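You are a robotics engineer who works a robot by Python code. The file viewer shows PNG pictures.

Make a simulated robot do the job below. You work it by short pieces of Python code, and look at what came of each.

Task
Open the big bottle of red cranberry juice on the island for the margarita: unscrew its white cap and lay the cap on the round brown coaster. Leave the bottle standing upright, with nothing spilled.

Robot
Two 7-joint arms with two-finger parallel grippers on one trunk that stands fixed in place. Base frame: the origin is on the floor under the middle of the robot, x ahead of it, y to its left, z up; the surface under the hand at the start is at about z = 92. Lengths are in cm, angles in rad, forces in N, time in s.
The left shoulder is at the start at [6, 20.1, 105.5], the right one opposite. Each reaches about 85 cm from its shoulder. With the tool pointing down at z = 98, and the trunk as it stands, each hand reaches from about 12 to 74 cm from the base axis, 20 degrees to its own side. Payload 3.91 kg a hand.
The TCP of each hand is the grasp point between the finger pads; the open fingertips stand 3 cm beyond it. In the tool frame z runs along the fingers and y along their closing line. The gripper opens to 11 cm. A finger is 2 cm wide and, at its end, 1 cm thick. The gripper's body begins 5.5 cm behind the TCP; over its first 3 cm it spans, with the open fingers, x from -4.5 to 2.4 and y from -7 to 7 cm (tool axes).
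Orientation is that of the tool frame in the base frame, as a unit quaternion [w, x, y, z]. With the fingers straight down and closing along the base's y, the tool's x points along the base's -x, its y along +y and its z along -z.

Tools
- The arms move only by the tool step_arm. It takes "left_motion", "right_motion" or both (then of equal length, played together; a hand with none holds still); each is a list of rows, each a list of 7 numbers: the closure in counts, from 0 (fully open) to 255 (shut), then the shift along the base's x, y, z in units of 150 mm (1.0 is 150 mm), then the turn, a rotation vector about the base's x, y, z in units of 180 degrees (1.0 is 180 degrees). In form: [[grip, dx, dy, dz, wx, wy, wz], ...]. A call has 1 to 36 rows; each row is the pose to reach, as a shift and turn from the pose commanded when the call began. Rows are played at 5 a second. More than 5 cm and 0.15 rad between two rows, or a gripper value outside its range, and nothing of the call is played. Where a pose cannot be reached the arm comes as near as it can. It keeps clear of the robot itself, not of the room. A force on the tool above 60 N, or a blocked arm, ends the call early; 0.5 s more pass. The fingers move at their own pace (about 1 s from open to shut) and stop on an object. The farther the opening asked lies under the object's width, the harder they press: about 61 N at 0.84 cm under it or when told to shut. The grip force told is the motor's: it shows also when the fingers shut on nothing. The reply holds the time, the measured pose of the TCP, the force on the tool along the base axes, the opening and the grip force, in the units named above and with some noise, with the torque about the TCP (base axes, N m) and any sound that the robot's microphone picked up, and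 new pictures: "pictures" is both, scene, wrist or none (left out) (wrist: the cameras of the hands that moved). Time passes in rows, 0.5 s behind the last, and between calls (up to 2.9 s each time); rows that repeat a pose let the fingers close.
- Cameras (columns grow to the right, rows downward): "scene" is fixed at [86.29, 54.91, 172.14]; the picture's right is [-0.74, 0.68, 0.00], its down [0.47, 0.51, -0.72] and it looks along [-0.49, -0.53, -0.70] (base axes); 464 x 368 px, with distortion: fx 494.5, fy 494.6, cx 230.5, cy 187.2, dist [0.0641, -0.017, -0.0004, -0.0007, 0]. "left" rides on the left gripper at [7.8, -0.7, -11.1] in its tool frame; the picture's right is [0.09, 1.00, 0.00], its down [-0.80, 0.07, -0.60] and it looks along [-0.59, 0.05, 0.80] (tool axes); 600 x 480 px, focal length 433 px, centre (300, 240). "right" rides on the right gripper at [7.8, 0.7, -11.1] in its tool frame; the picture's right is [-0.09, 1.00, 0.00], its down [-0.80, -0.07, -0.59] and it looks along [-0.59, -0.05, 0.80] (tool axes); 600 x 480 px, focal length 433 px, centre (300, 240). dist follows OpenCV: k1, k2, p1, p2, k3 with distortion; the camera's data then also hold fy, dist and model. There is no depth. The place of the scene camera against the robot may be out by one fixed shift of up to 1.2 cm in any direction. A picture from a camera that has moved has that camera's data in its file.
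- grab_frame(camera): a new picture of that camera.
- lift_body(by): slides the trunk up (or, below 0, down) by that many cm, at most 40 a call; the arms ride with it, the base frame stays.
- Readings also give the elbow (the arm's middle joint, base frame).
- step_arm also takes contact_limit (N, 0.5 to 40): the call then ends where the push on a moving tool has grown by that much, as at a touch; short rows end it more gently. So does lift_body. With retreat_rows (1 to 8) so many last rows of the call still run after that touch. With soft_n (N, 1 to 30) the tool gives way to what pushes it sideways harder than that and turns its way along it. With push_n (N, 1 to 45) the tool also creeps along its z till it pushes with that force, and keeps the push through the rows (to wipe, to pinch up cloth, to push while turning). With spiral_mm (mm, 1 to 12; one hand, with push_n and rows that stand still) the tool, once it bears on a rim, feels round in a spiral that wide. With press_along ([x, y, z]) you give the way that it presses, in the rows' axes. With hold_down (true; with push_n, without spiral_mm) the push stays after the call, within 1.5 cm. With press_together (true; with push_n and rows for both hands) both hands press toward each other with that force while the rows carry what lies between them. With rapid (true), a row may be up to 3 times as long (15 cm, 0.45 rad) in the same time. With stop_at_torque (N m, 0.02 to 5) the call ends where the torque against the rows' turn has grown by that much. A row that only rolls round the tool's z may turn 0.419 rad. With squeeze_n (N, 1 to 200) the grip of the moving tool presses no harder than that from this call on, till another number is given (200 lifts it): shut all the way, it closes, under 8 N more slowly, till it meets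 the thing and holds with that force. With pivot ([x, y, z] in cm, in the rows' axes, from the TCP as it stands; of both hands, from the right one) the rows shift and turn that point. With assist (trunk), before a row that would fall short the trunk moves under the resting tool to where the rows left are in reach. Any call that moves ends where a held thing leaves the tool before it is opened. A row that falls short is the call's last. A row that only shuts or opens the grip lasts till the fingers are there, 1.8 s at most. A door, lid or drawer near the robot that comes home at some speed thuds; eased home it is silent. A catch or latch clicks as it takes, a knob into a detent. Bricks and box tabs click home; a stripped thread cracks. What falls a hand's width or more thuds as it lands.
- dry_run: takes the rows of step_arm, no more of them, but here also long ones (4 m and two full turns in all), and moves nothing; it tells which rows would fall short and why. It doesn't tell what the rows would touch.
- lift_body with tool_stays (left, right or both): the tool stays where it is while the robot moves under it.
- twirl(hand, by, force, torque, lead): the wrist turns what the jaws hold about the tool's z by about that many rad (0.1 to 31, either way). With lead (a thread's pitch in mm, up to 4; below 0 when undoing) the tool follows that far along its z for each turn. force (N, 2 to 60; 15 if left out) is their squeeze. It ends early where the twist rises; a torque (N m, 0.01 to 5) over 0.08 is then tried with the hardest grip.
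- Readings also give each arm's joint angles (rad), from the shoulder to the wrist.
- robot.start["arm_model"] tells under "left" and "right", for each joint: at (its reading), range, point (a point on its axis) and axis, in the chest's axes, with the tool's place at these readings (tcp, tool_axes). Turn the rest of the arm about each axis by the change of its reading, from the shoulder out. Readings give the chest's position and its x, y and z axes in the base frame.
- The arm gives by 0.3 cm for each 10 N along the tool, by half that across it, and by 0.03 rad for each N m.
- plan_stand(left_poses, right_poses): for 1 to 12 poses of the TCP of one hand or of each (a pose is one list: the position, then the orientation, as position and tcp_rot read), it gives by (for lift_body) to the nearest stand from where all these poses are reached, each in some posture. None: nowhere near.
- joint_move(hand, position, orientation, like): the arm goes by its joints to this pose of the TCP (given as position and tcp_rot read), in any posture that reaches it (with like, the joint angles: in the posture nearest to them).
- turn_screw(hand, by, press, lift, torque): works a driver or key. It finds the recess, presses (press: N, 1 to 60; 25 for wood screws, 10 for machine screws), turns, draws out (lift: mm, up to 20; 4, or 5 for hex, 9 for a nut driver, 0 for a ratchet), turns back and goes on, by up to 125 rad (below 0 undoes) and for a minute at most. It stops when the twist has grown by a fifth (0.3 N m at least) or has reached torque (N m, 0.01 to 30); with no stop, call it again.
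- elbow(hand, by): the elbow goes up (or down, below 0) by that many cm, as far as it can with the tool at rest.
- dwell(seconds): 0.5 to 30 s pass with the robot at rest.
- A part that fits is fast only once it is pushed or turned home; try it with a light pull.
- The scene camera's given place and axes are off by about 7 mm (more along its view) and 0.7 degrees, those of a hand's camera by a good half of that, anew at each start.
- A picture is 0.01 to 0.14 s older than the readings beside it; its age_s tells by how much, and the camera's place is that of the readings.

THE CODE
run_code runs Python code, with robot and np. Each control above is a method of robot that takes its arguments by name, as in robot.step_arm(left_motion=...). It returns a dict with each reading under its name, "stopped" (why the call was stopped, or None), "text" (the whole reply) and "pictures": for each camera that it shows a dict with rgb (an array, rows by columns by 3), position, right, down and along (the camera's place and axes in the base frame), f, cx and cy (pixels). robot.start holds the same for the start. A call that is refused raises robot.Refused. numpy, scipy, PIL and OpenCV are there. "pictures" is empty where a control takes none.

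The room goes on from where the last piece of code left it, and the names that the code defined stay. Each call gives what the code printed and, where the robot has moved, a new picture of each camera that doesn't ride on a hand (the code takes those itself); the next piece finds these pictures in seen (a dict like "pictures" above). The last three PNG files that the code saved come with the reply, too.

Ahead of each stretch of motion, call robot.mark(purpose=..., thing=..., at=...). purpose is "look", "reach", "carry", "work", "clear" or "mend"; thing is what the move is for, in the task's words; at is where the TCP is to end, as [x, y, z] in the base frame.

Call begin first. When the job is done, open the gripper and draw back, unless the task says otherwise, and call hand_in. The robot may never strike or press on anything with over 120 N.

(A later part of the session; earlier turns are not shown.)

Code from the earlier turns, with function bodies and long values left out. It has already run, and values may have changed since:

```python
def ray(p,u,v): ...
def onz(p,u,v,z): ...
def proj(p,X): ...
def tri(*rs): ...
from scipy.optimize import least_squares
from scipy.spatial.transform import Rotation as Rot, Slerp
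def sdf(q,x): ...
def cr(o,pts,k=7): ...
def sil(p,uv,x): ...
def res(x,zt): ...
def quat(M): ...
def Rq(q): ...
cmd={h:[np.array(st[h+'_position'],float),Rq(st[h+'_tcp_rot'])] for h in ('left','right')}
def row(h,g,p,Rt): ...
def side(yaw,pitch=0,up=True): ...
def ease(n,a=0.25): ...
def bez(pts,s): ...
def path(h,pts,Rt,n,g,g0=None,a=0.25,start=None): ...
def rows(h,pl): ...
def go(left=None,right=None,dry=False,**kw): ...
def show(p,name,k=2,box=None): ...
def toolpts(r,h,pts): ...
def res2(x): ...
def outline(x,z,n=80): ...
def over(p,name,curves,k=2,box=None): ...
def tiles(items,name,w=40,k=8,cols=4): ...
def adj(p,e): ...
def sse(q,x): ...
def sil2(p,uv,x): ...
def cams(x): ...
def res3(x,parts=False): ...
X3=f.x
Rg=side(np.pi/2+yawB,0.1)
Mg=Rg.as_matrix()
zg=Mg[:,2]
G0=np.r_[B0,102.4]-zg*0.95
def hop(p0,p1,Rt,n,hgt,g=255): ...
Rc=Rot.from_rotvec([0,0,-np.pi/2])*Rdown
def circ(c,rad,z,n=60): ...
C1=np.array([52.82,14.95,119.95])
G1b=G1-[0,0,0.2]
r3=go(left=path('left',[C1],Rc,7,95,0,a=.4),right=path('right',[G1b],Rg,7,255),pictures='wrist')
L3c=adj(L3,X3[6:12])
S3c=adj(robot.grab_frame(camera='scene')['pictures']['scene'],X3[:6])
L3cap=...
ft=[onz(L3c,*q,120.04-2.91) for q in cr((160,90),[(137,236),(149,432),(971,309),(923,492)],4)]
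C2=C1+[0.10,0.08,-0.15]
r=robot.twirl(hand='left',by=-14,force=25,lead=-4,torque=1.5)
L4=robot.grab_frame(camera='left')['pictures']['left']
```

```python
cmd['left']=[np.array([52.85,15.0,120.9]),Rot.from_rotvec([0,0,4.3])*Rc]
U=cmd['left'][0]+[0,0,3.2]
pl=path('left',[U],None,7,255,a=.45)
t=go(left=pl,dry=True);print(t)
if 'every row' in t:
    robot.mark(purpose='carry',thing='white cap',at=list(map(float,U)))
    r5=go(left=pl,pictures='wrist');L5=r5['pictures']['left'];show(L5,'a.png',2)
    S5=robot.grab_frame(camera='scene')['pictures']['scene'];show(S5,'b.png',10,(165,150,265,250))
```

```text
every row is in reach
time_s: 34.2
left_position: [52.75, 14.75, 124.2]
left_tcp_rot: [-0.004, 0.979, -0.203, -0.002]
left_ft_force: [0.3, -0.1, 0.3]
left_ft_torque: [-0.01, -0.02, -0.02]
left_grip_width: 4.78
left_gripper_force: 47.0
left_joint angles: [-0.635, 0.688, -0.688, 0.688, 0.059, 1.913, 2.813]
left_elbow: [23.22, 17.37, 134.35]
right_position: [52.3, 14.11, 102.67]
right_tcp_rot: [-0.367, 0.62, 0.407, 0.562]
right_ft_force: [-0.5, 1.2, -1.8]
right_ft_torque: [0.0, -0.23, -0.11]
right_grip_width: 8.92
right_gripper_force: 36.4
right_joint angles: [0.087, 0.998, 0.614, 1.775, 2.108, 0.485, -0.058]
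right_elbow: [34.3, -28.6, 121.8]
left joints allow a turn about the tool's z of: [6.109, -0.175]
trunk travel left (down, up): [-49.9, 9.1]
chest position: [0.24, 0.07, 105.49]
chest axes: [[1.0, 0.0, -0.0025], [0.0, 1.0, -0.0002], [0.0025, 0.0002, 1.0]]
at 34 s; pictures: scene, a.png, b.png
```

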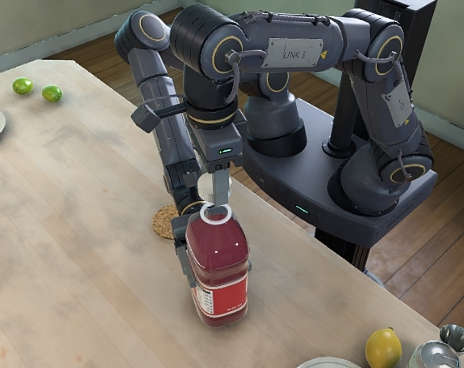

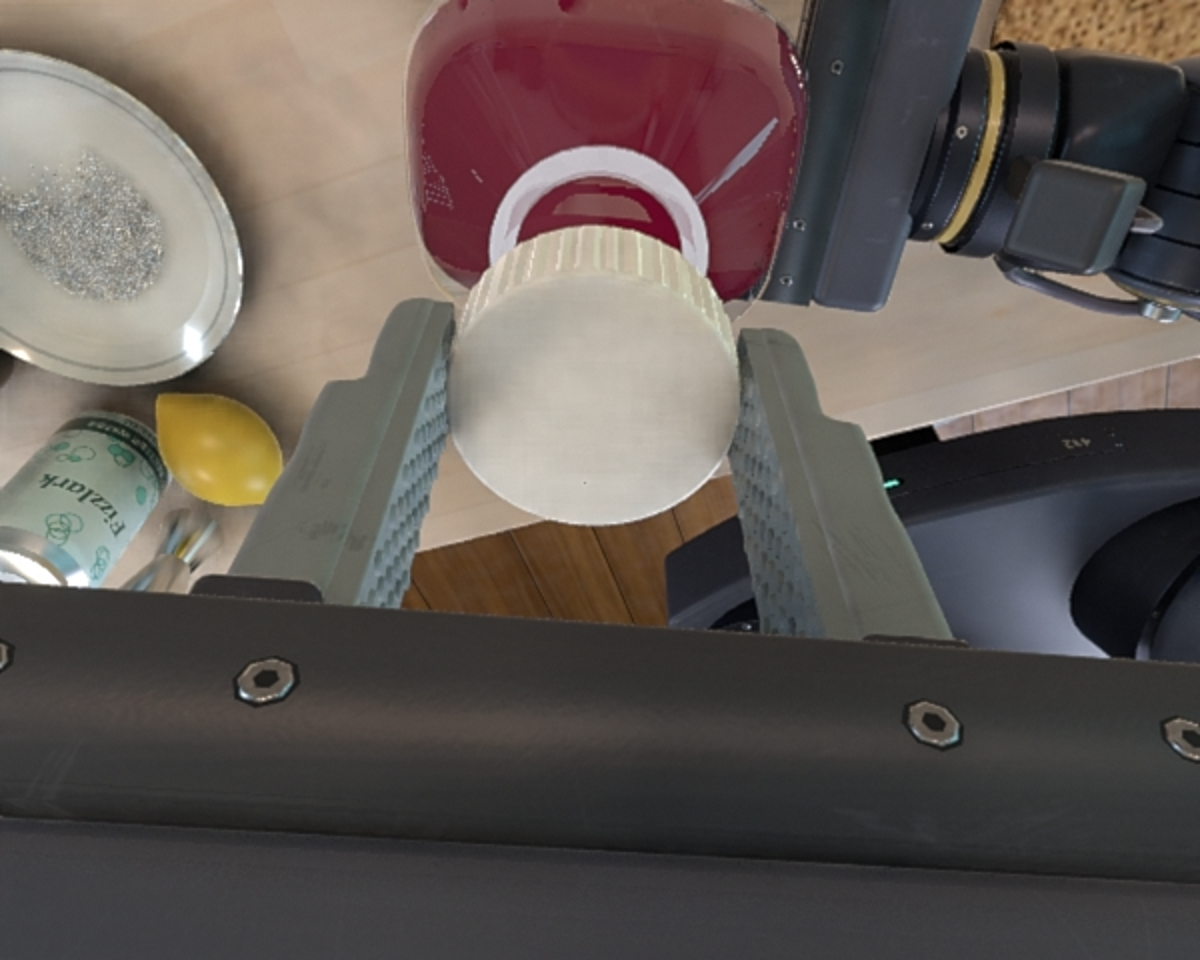

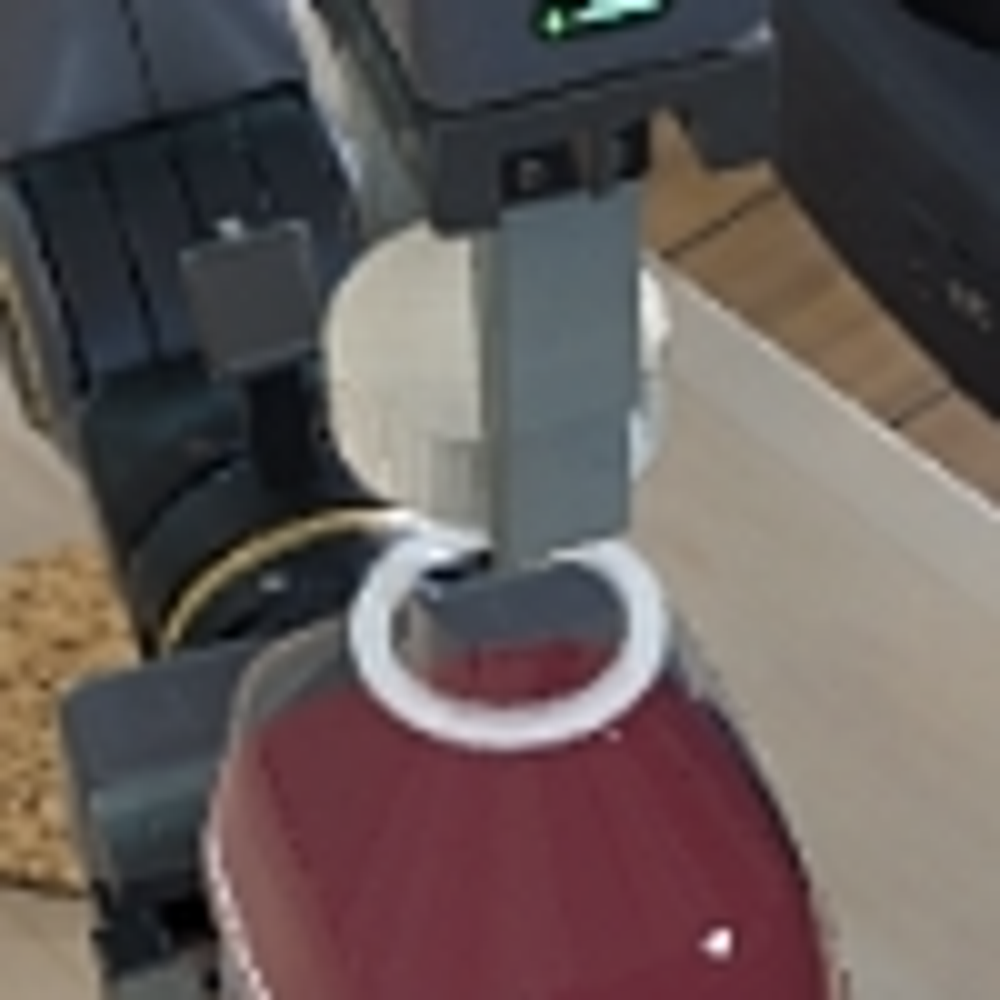

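```python
Cs=cams(X3)
K0=(onz(Cs['S'],175.3,221,92.5)+onz(Cs['R'],322.5,108,92.5))/2; print('coaster',K0)
print('dish',onz(Cs['S'],5,122,94),'limes',onz(Cs['S'],52,94,94),onz(Cs['S'],22,86,94))
Rk=Rot.from_rotvec([0,0,np.pi])*Rc
n=24
G0b=G0-[0.2,0,0.3]
pr=hop(G1b,G0b,Rg,n,1.6); pl=path('left',[U+[-5,-1,0],[46,6,119]],Rk,n,255,a=.2)
t=go(left=pl,right=pr,dry=True);print(t)
if 'every row' in t:
    robot.mark(purpose='carry',thing='bottle of cranberry juice',at=list(map(float,G0b)))
    r6=go(left=pl,right=pr,pictures='wrist');L6=r6['pictures']['left'];show(L6,'a.png',2);show(r6['pictures']['right'],'b.png',1)
```

```text
coaster [46.35018454 -6.09526906 92.5       ]
dish [ 58.09272767 -62.3041287   94.        ] limes [ 42.76401364 -66.0639655   94.        ] [ 47.00765368 -75.30527228  94.        ]
every row is in reach
time_s: 39.4
left_position: [46.04, 5.94, 119.07]
left_tcp_rot: [-0.005, 0.708, -0.706, 0.002]
left_ft_force: [0.3, 0.2, -0.4]
left_ft_torque: [-0.01, 0.03, -0.01]
left_grip_width: 4.78
left_gripper_force: 46.0
left_joint angles: [-0.838, 0.511, -0.447, 1.176, -0.112, 1.635, 1.998]
left_elbow: [17.05, 18.39, 137.33]
right_position: [69.04, 14.76, 102.52]
right_tcp_rot: [-0.368, 0.619, 0.406, 0.563]
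right_ft_force: [-1.0, 2.5, -2.4]
right_ft_torque: [-0.12, -0.16, -0.09]
right_grip_width: 8.92
right_gripper_force: 37.4
right_joint angles: [-0.072, 1.237, 0.422, 1.011, 1.236, 0.565, 0.962]
right_elbow: [37.94, -21.64, 116.57]
left joints allow a turn about the tool's z of: [5.411, -1.745]
right joints allow a turn about the tool's z of: [2.094, -5.236]
trunk travel left (down, up): [-49.9, 9.1]
chest position: [0.22, -0.13, 105.45]
chest axes: [[1.0, 0.0002, -0.0027], [-0.0002, 1.0, -0.0003], [0.0027, 0.0003, 1.0]]
at 39 s; pictures: scene, a.png, b.png
```

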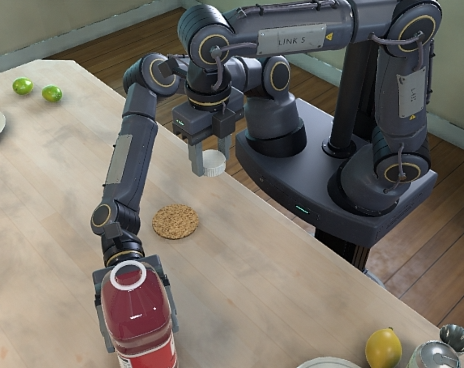

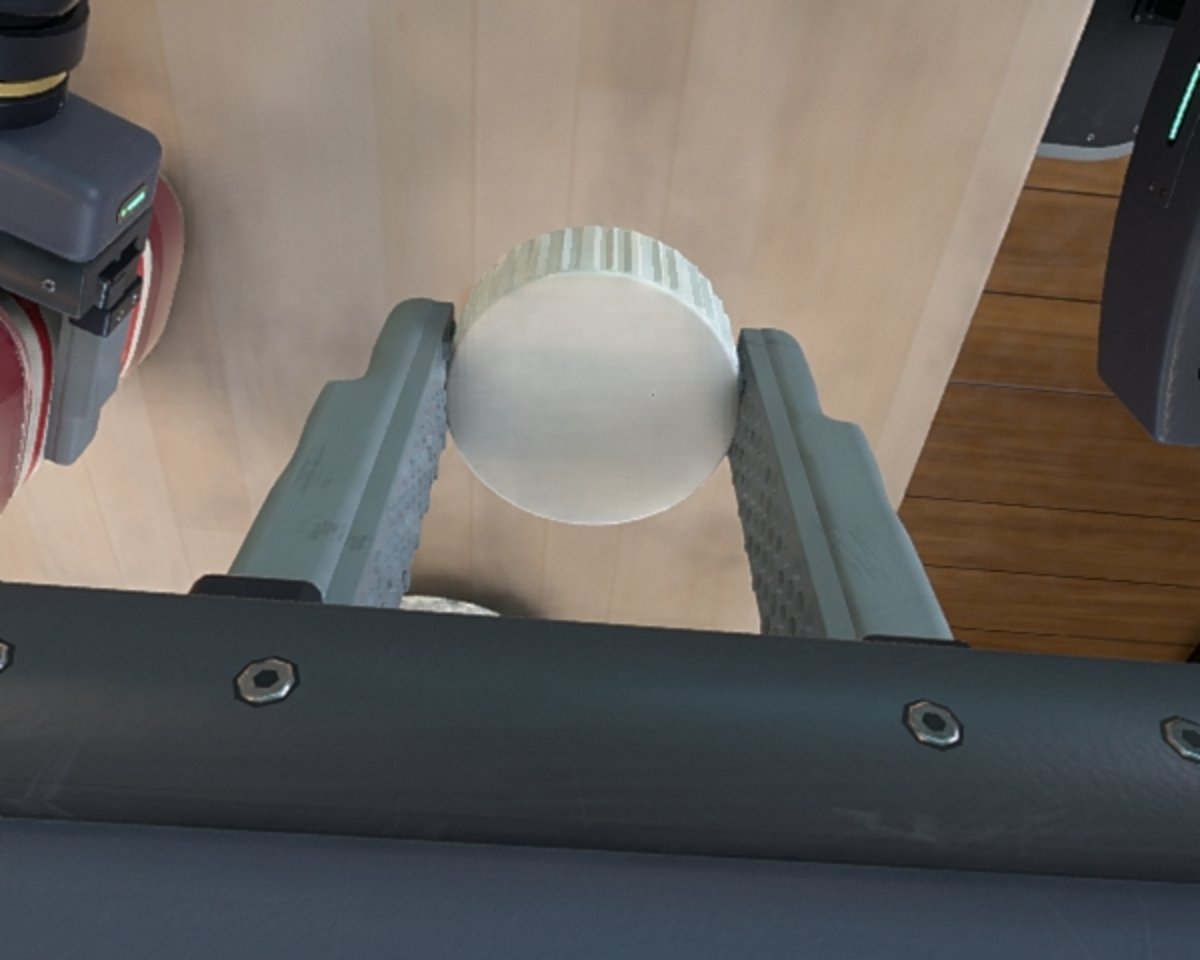

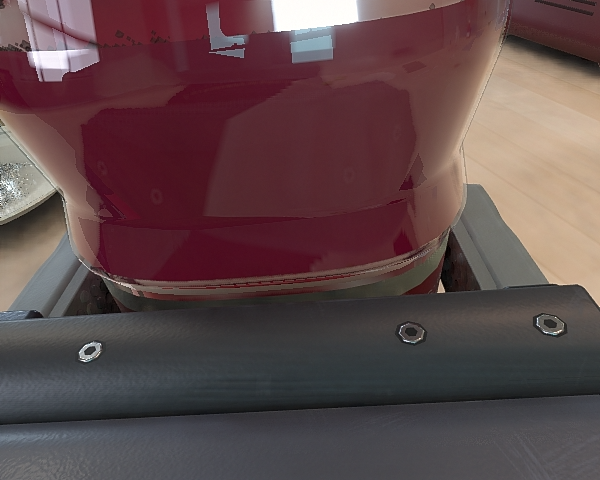

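```python
E=np.array([61,-26,114.])
pr=path('right',[G0b-zg*16,G0b-zg*26,E],Rg,20,0,a=.35)
H=np.r_[K0[:2],97.2]
pl=path('left',[[46.2,-3,113],H+[0,0,8],H],Rk,23,255,a=.5)
pr=pr+[pr[-1]]*3
print([np.round(Mg.T@(q[1]-G0b),2) for q in pr[:8]])
t=go(left=pl,right=pr,dry=True);print(t)
if 'every row' in t:
    robot.mark(purpose='clear',thing='bottle of cranberry juice',at=list(map(float,E)))
    r=go(right=[(0,G0b,Rg)])
    if r['right_grip_width']>10.8:
        robot.mark(purpose='carry',thing='white cap',at=list(map(float,H)))
        r7=go(left=pl,right=pr,pictures='wrist');L7=r7['pictures']['left'];show(L7,'a.png',2);show(r7['pictures']['right'],'b.png',1)
```

```text
[array([ 0.  ,  0.  , -0.06]), array([ 0.  ,  0.  , -0.44]), array([ 0.  ,  0.  , -1.41]), array([ 0.  ,  0.  , -3.11]), array([ 0.01,  0.02, -5.54]), array([ 0.05,  0.06, -8.56]), array([  0.15,   0.17, -11.89]), array([  0.34,   0.39, -15.27])]
every row is in reach
time_s: 40.6
left_position: [46.02, 5.93, 119.08]
left_tcp_rot: [-0.004, 0.708, -0.706, 0.002]
left_ft_force: [-0.5, -1.2, -0.1]
left_mean force: [-0.03, 0.02, -0.23]
left_ft_torque: [-0.01, -0.02, -0.01]
left_grip_width: 4.78
left_gripper_force: 47.3
left_joint angles: [-0.838, 0.511, -0.449, 1.176, -0.112, 1.635, 1.998]
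left_elbow: [17.05, 18.39, 137.33]
right_position: [68.96, 14.72, 102.63]
right_tcp_rot: [-0.367, 0.62, 0.406, 0.562]
right_ft_force: [-0.4, -0.4, 0.5]
right_mean force: [-0.06, -0.16, -2.57]
right_ft_torque: [0.03, -0.02, 0.02]
right_grip_width: 11.01
right_gripper_force: 0.1
right_joint angles: [-0.073, 1.237, 0.422, 1.007, 1.234, 0.565, 0.965]
right_elbow: [37.9, -21.73, 116.81]
right joints allow a turn about the tool's z of: [1.92, -5.236]
trunk travel left (down, up): [-49.9, 9.1]
chest position: [0.2, -0.17, 105.44]
chest axes: [[1.0, 0.0, -0.0025], [0.0, 1.0, -0.0001], [0.0025, 0.0001, 1.0]]
time_s: 46.1
left_position: [46.46, -6.13, 97.39]
left_tcp_rot: [-0.005, 0.708, -0.706, 0.002]
left_ft_force: [0.1, 0.0, 0.1]
left_ft_torque: [0.0, -0.01, 0.02]
left_grip_width: 4.78
left_gripper_force: 46.9
left_joint angles: [-0.859, 0.876, -0.377, 1.419, -0.014, 1.073, 2.161]
left_elbow: [22.93, 9.22, 132.64]
right_position: [60.96, -26.04, 113.89]
right_tcp_rot: [-0.368, 0.62, 0.406, 0.562]
right_ft_force: [-0.1, 1.5, -0.1]
right_ft_torque: [-0.01, 0.03, -0.01]
right_grip_width: 11.01
right_gripper_force: 0.1
right_joint angles: [0.578, 0.663, 0.321, 1.206, 1.0, 1.3, 1.241]
right_elbow: [23.51, -40.13, 126.72]
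left joints allow a turn about the tool's z of: [5.76, -1.571]
right joints allow a turn about the tool's z of: [1.745, -5.236]
trunk travel left (down, up): [-49.9, 9.1]
chest position: [0.3, -0.16, 105.58]
chest axes: [[1.0, 0.0, -0.0022], [0.0, 1.0, 0.0013], [0.0022, -0.0013, 1.0]]
at 46 s; pictures: scene, a.png, b.png
```

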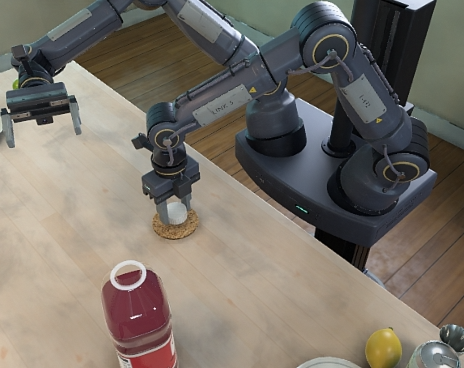

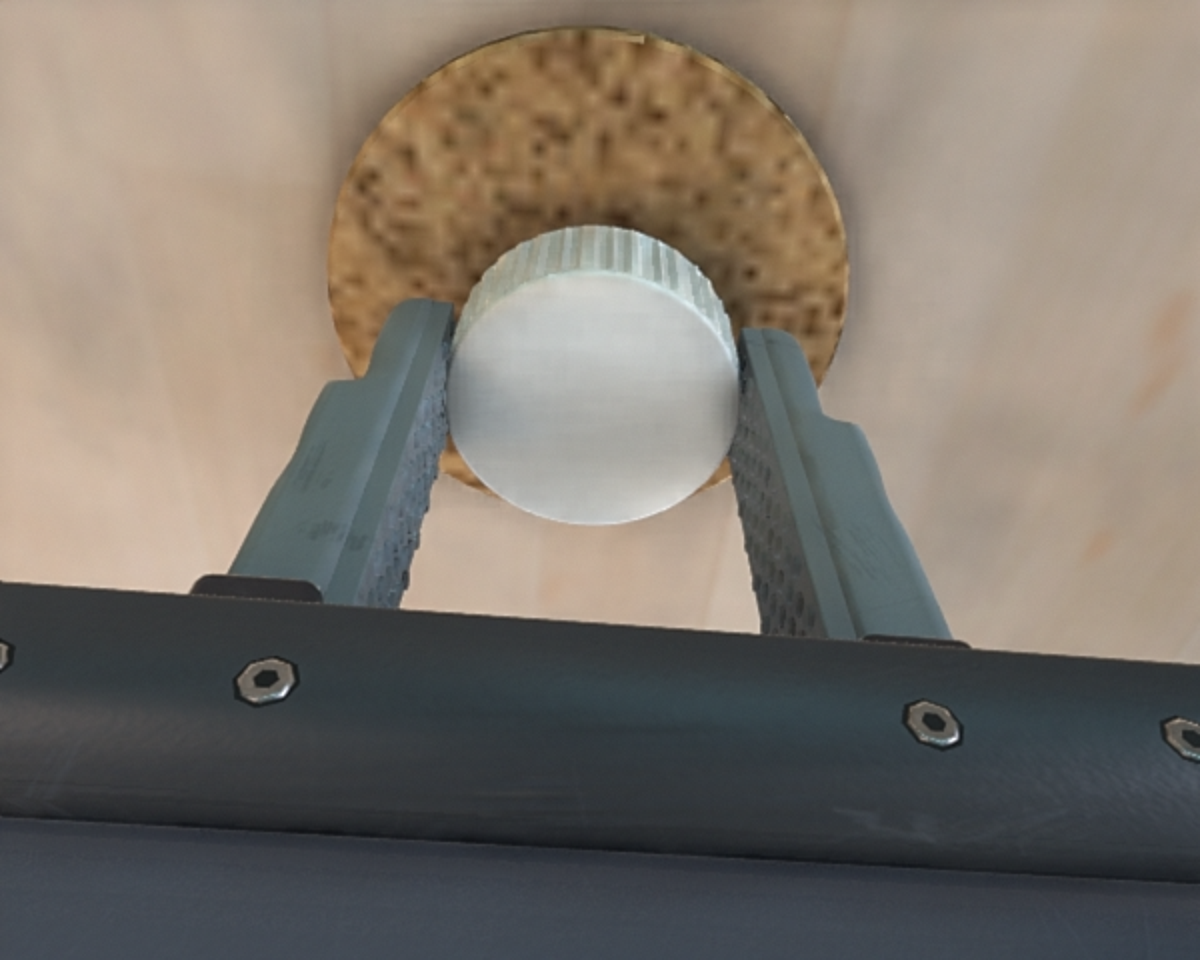

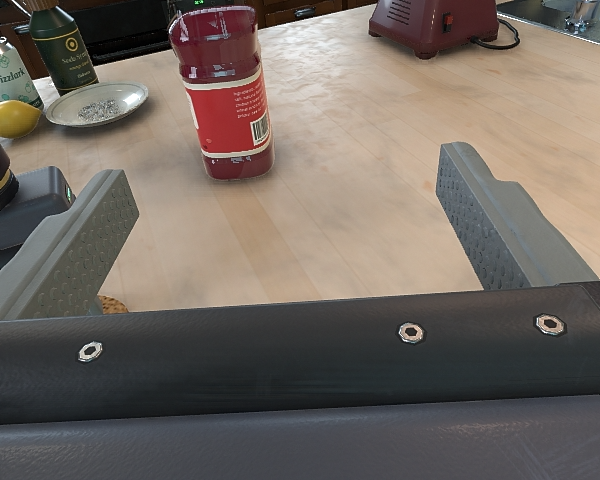

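```python
L7c=adj(L7,X3[6:12])
Kp=cr((0,0),[(329,265),(370,135),(470,53),(585,30),(710,60),(810,150),(848,275),(825,380),(350,365)],2)
f=least_squares(lambda x:[np.linalg.norm(onz(L7c,*q,92.5)[:2]-x[:2])-x[2] for q in Kp],[46,-6,5]);print(f.x)
dxy=np.clip(f.x[:2]-np.array(r7['left_position'][:2]),-.5,.5)
pl=[(255,H+np.r_[dxy*min(1,(i+1)/2),-dz],Rk) for i,dz in enumerate([.3,.6,.85,1.05,1.2,1.35,1.5,1.65,1.8,1.95,2.1])]
robot.mark(purpose='carry',thing='white cap',at=[float(f.x[0]),float(f.x[1]),96.0])
r8=go(left=pl,contact_limit=3,pictures='wrist');show(r8['pictures']['left'],'a.png',1)
```

```text
[46.60475799 -6.2716125   4.99376913]
time_s: 48.3
left_position: [46.54, -6.34, 95.85]
left_tcp_rot: [-0.005, 0.707, -0.707, 0.0]
left_ft_force: [-0.7, -0.3, 0.0]
left_ft_torque: [-0.02, -0.01, 0.0]
left_grip_width: 4.78
left_gripper_force: 46.2
left_joint angles: [-0.852, 0.899, -0.375, 1.426, -0.01, 1.042, 2.161]
left_elbow: [23.14, 8.7, 131.98]
right_position: [60.94, -26.02, 113.88]
right_tcp_rot: [-0.368, 0.62, 0.406, 0.562]
right_ft_force: [0.1, -0.5, -0.5]
right_ft_torque: [-0.01, -0.02, -0.05]
right_grip_width: 11.01
right_gripper_force: 0.0
right_joint angles: [0.578, 0.663, 0.321, 1.206, 1.002, 1.299, 1.239]
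right_elbow: [23.51, -40.13, 126.72]
left joints allow a turn about the tool's z of: [5.76, -1.571]
trunk travel left (down, up): [-49.9, 9.1]
chest position: [0.3, -0.16, 105.57]
chest axes: [[1.0, 0.0, -0.0022], [0.0, 1.0, 0.0013], [0.0022, -0.0013, 1.0]]
stopped in row 9 (left hand): the force on the tool changed by as much as was asked; the commanded pose now lies on the row's line, as far along as the tool got
at 48 s; pictures: scene, a.png
```

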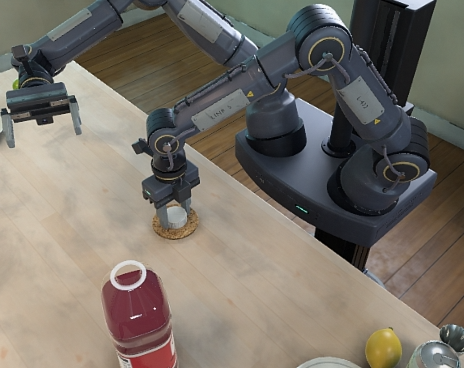

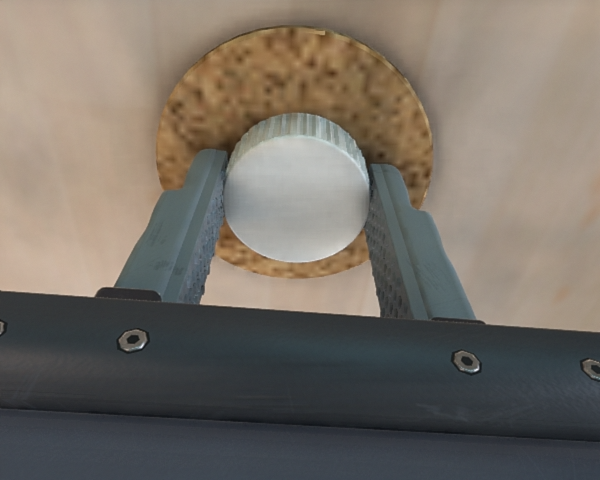

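```python
p0,R0=cmd['left']; E2=np.array([42,2,116.])
robot.mark(purpose='clear',thing='white cap',at=list(map(float,E2)))
pl=[(0,p0,R0)]*3+path('left',[p0+[0,0,12],E2],None,12,0,a=.4)
r9=go(left=pl,pictures='wrist');show(r9['pictures']['left'],'a.png',1)
show(robot.grab_frame(camera='scene')['pictures']['scene'],'b.png',3)
show(robot.grab_frame(camera='right')['pictures']['right'],'c.png',1)
```

```text
time_s: 52.6
left_position: [41.87, 2.19, 116.04]
left_tcp_rot: [-0.005, 0.708, -0.707, 0.0]
left_ft_force: [0.2, -0.6, -0.1]
left_ft_torque: [0.0, -0.01, -0.01]
left_grip_width: 11.0
left_gripper_force: 0.1
left_joint angles: [-0.956, 0.478, -0.445, 1.363, -0.11, 1.52, 2.124]
left_elbow: [14.85, 18.33, 138.26]
right_position: [60.94, -26.02, 113.88]
right_tcp_rot: [-0.368, 0.62, 0.406, 0.562]
right_ft_force: [0.5, 0.5, 0.3]
right_ft_torque: [-0.03, 0.01, -0.02]
right_grip_width: 11.01
right_gripper_force: 0.1
right_joint angles: [0.578, 0.665, 0.321, 1.204, 1.0, 1.3, 1.241]
right_elbow: [23.15, -39.92, 126.61]
left joints allow a turn about the tool's z of: [5.585, -1.745]
trunk travel left (down, up): [-49.9, 9.1]
chest position: [0.27, -0.12, 105.58]
chest axes: [[1.0, 0.0, -0.0019], [0.0, 1.0, 0.001], [0.0019, -0.001, 1.0]]
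at 53 s; pictures: scene, a.png, b.png, c.png
```

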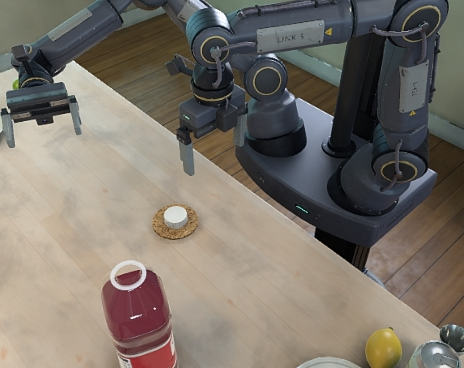

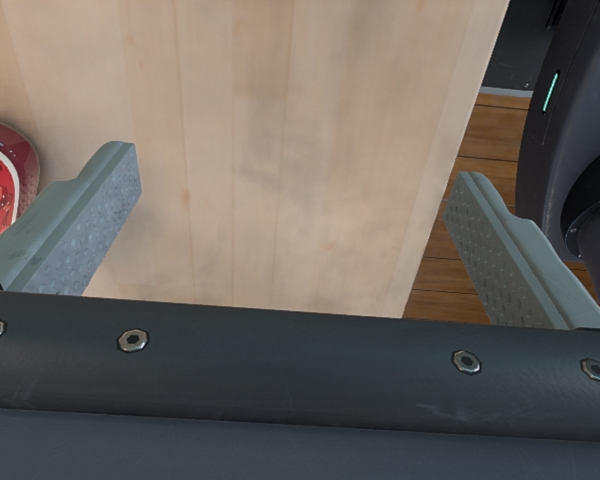

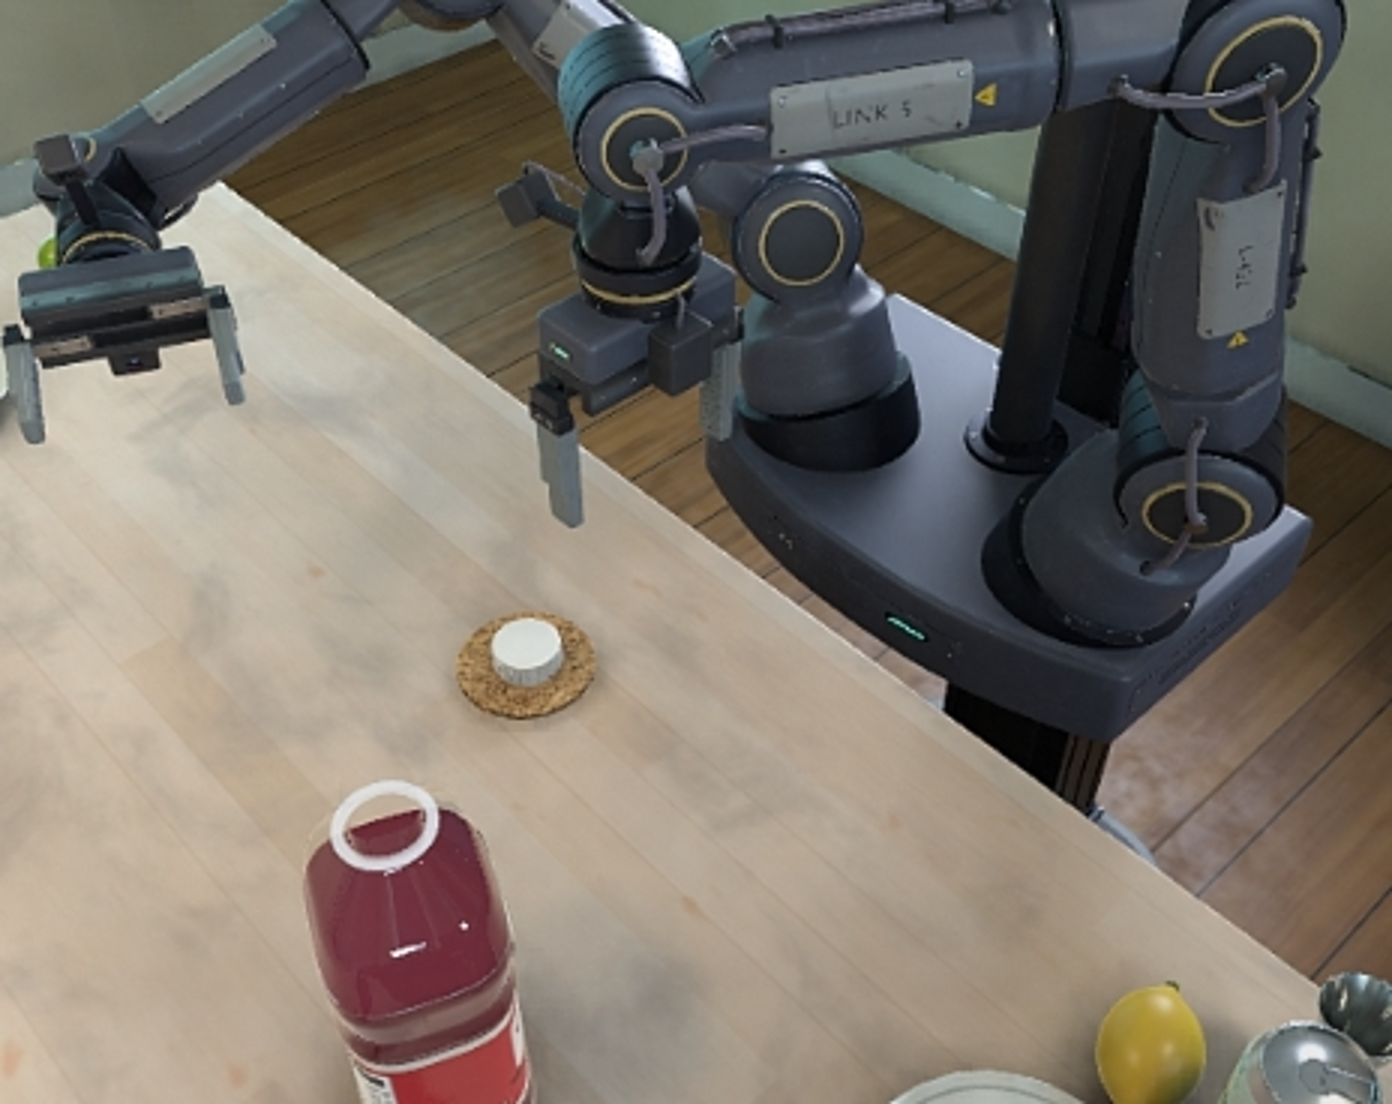

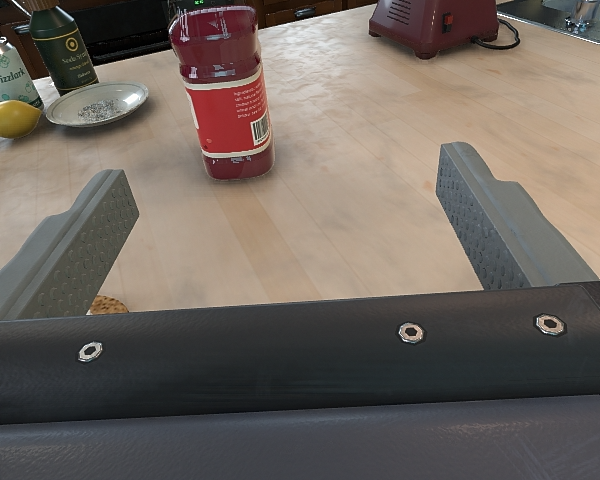

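Request:
hand_in()

```text
Handed in.
```

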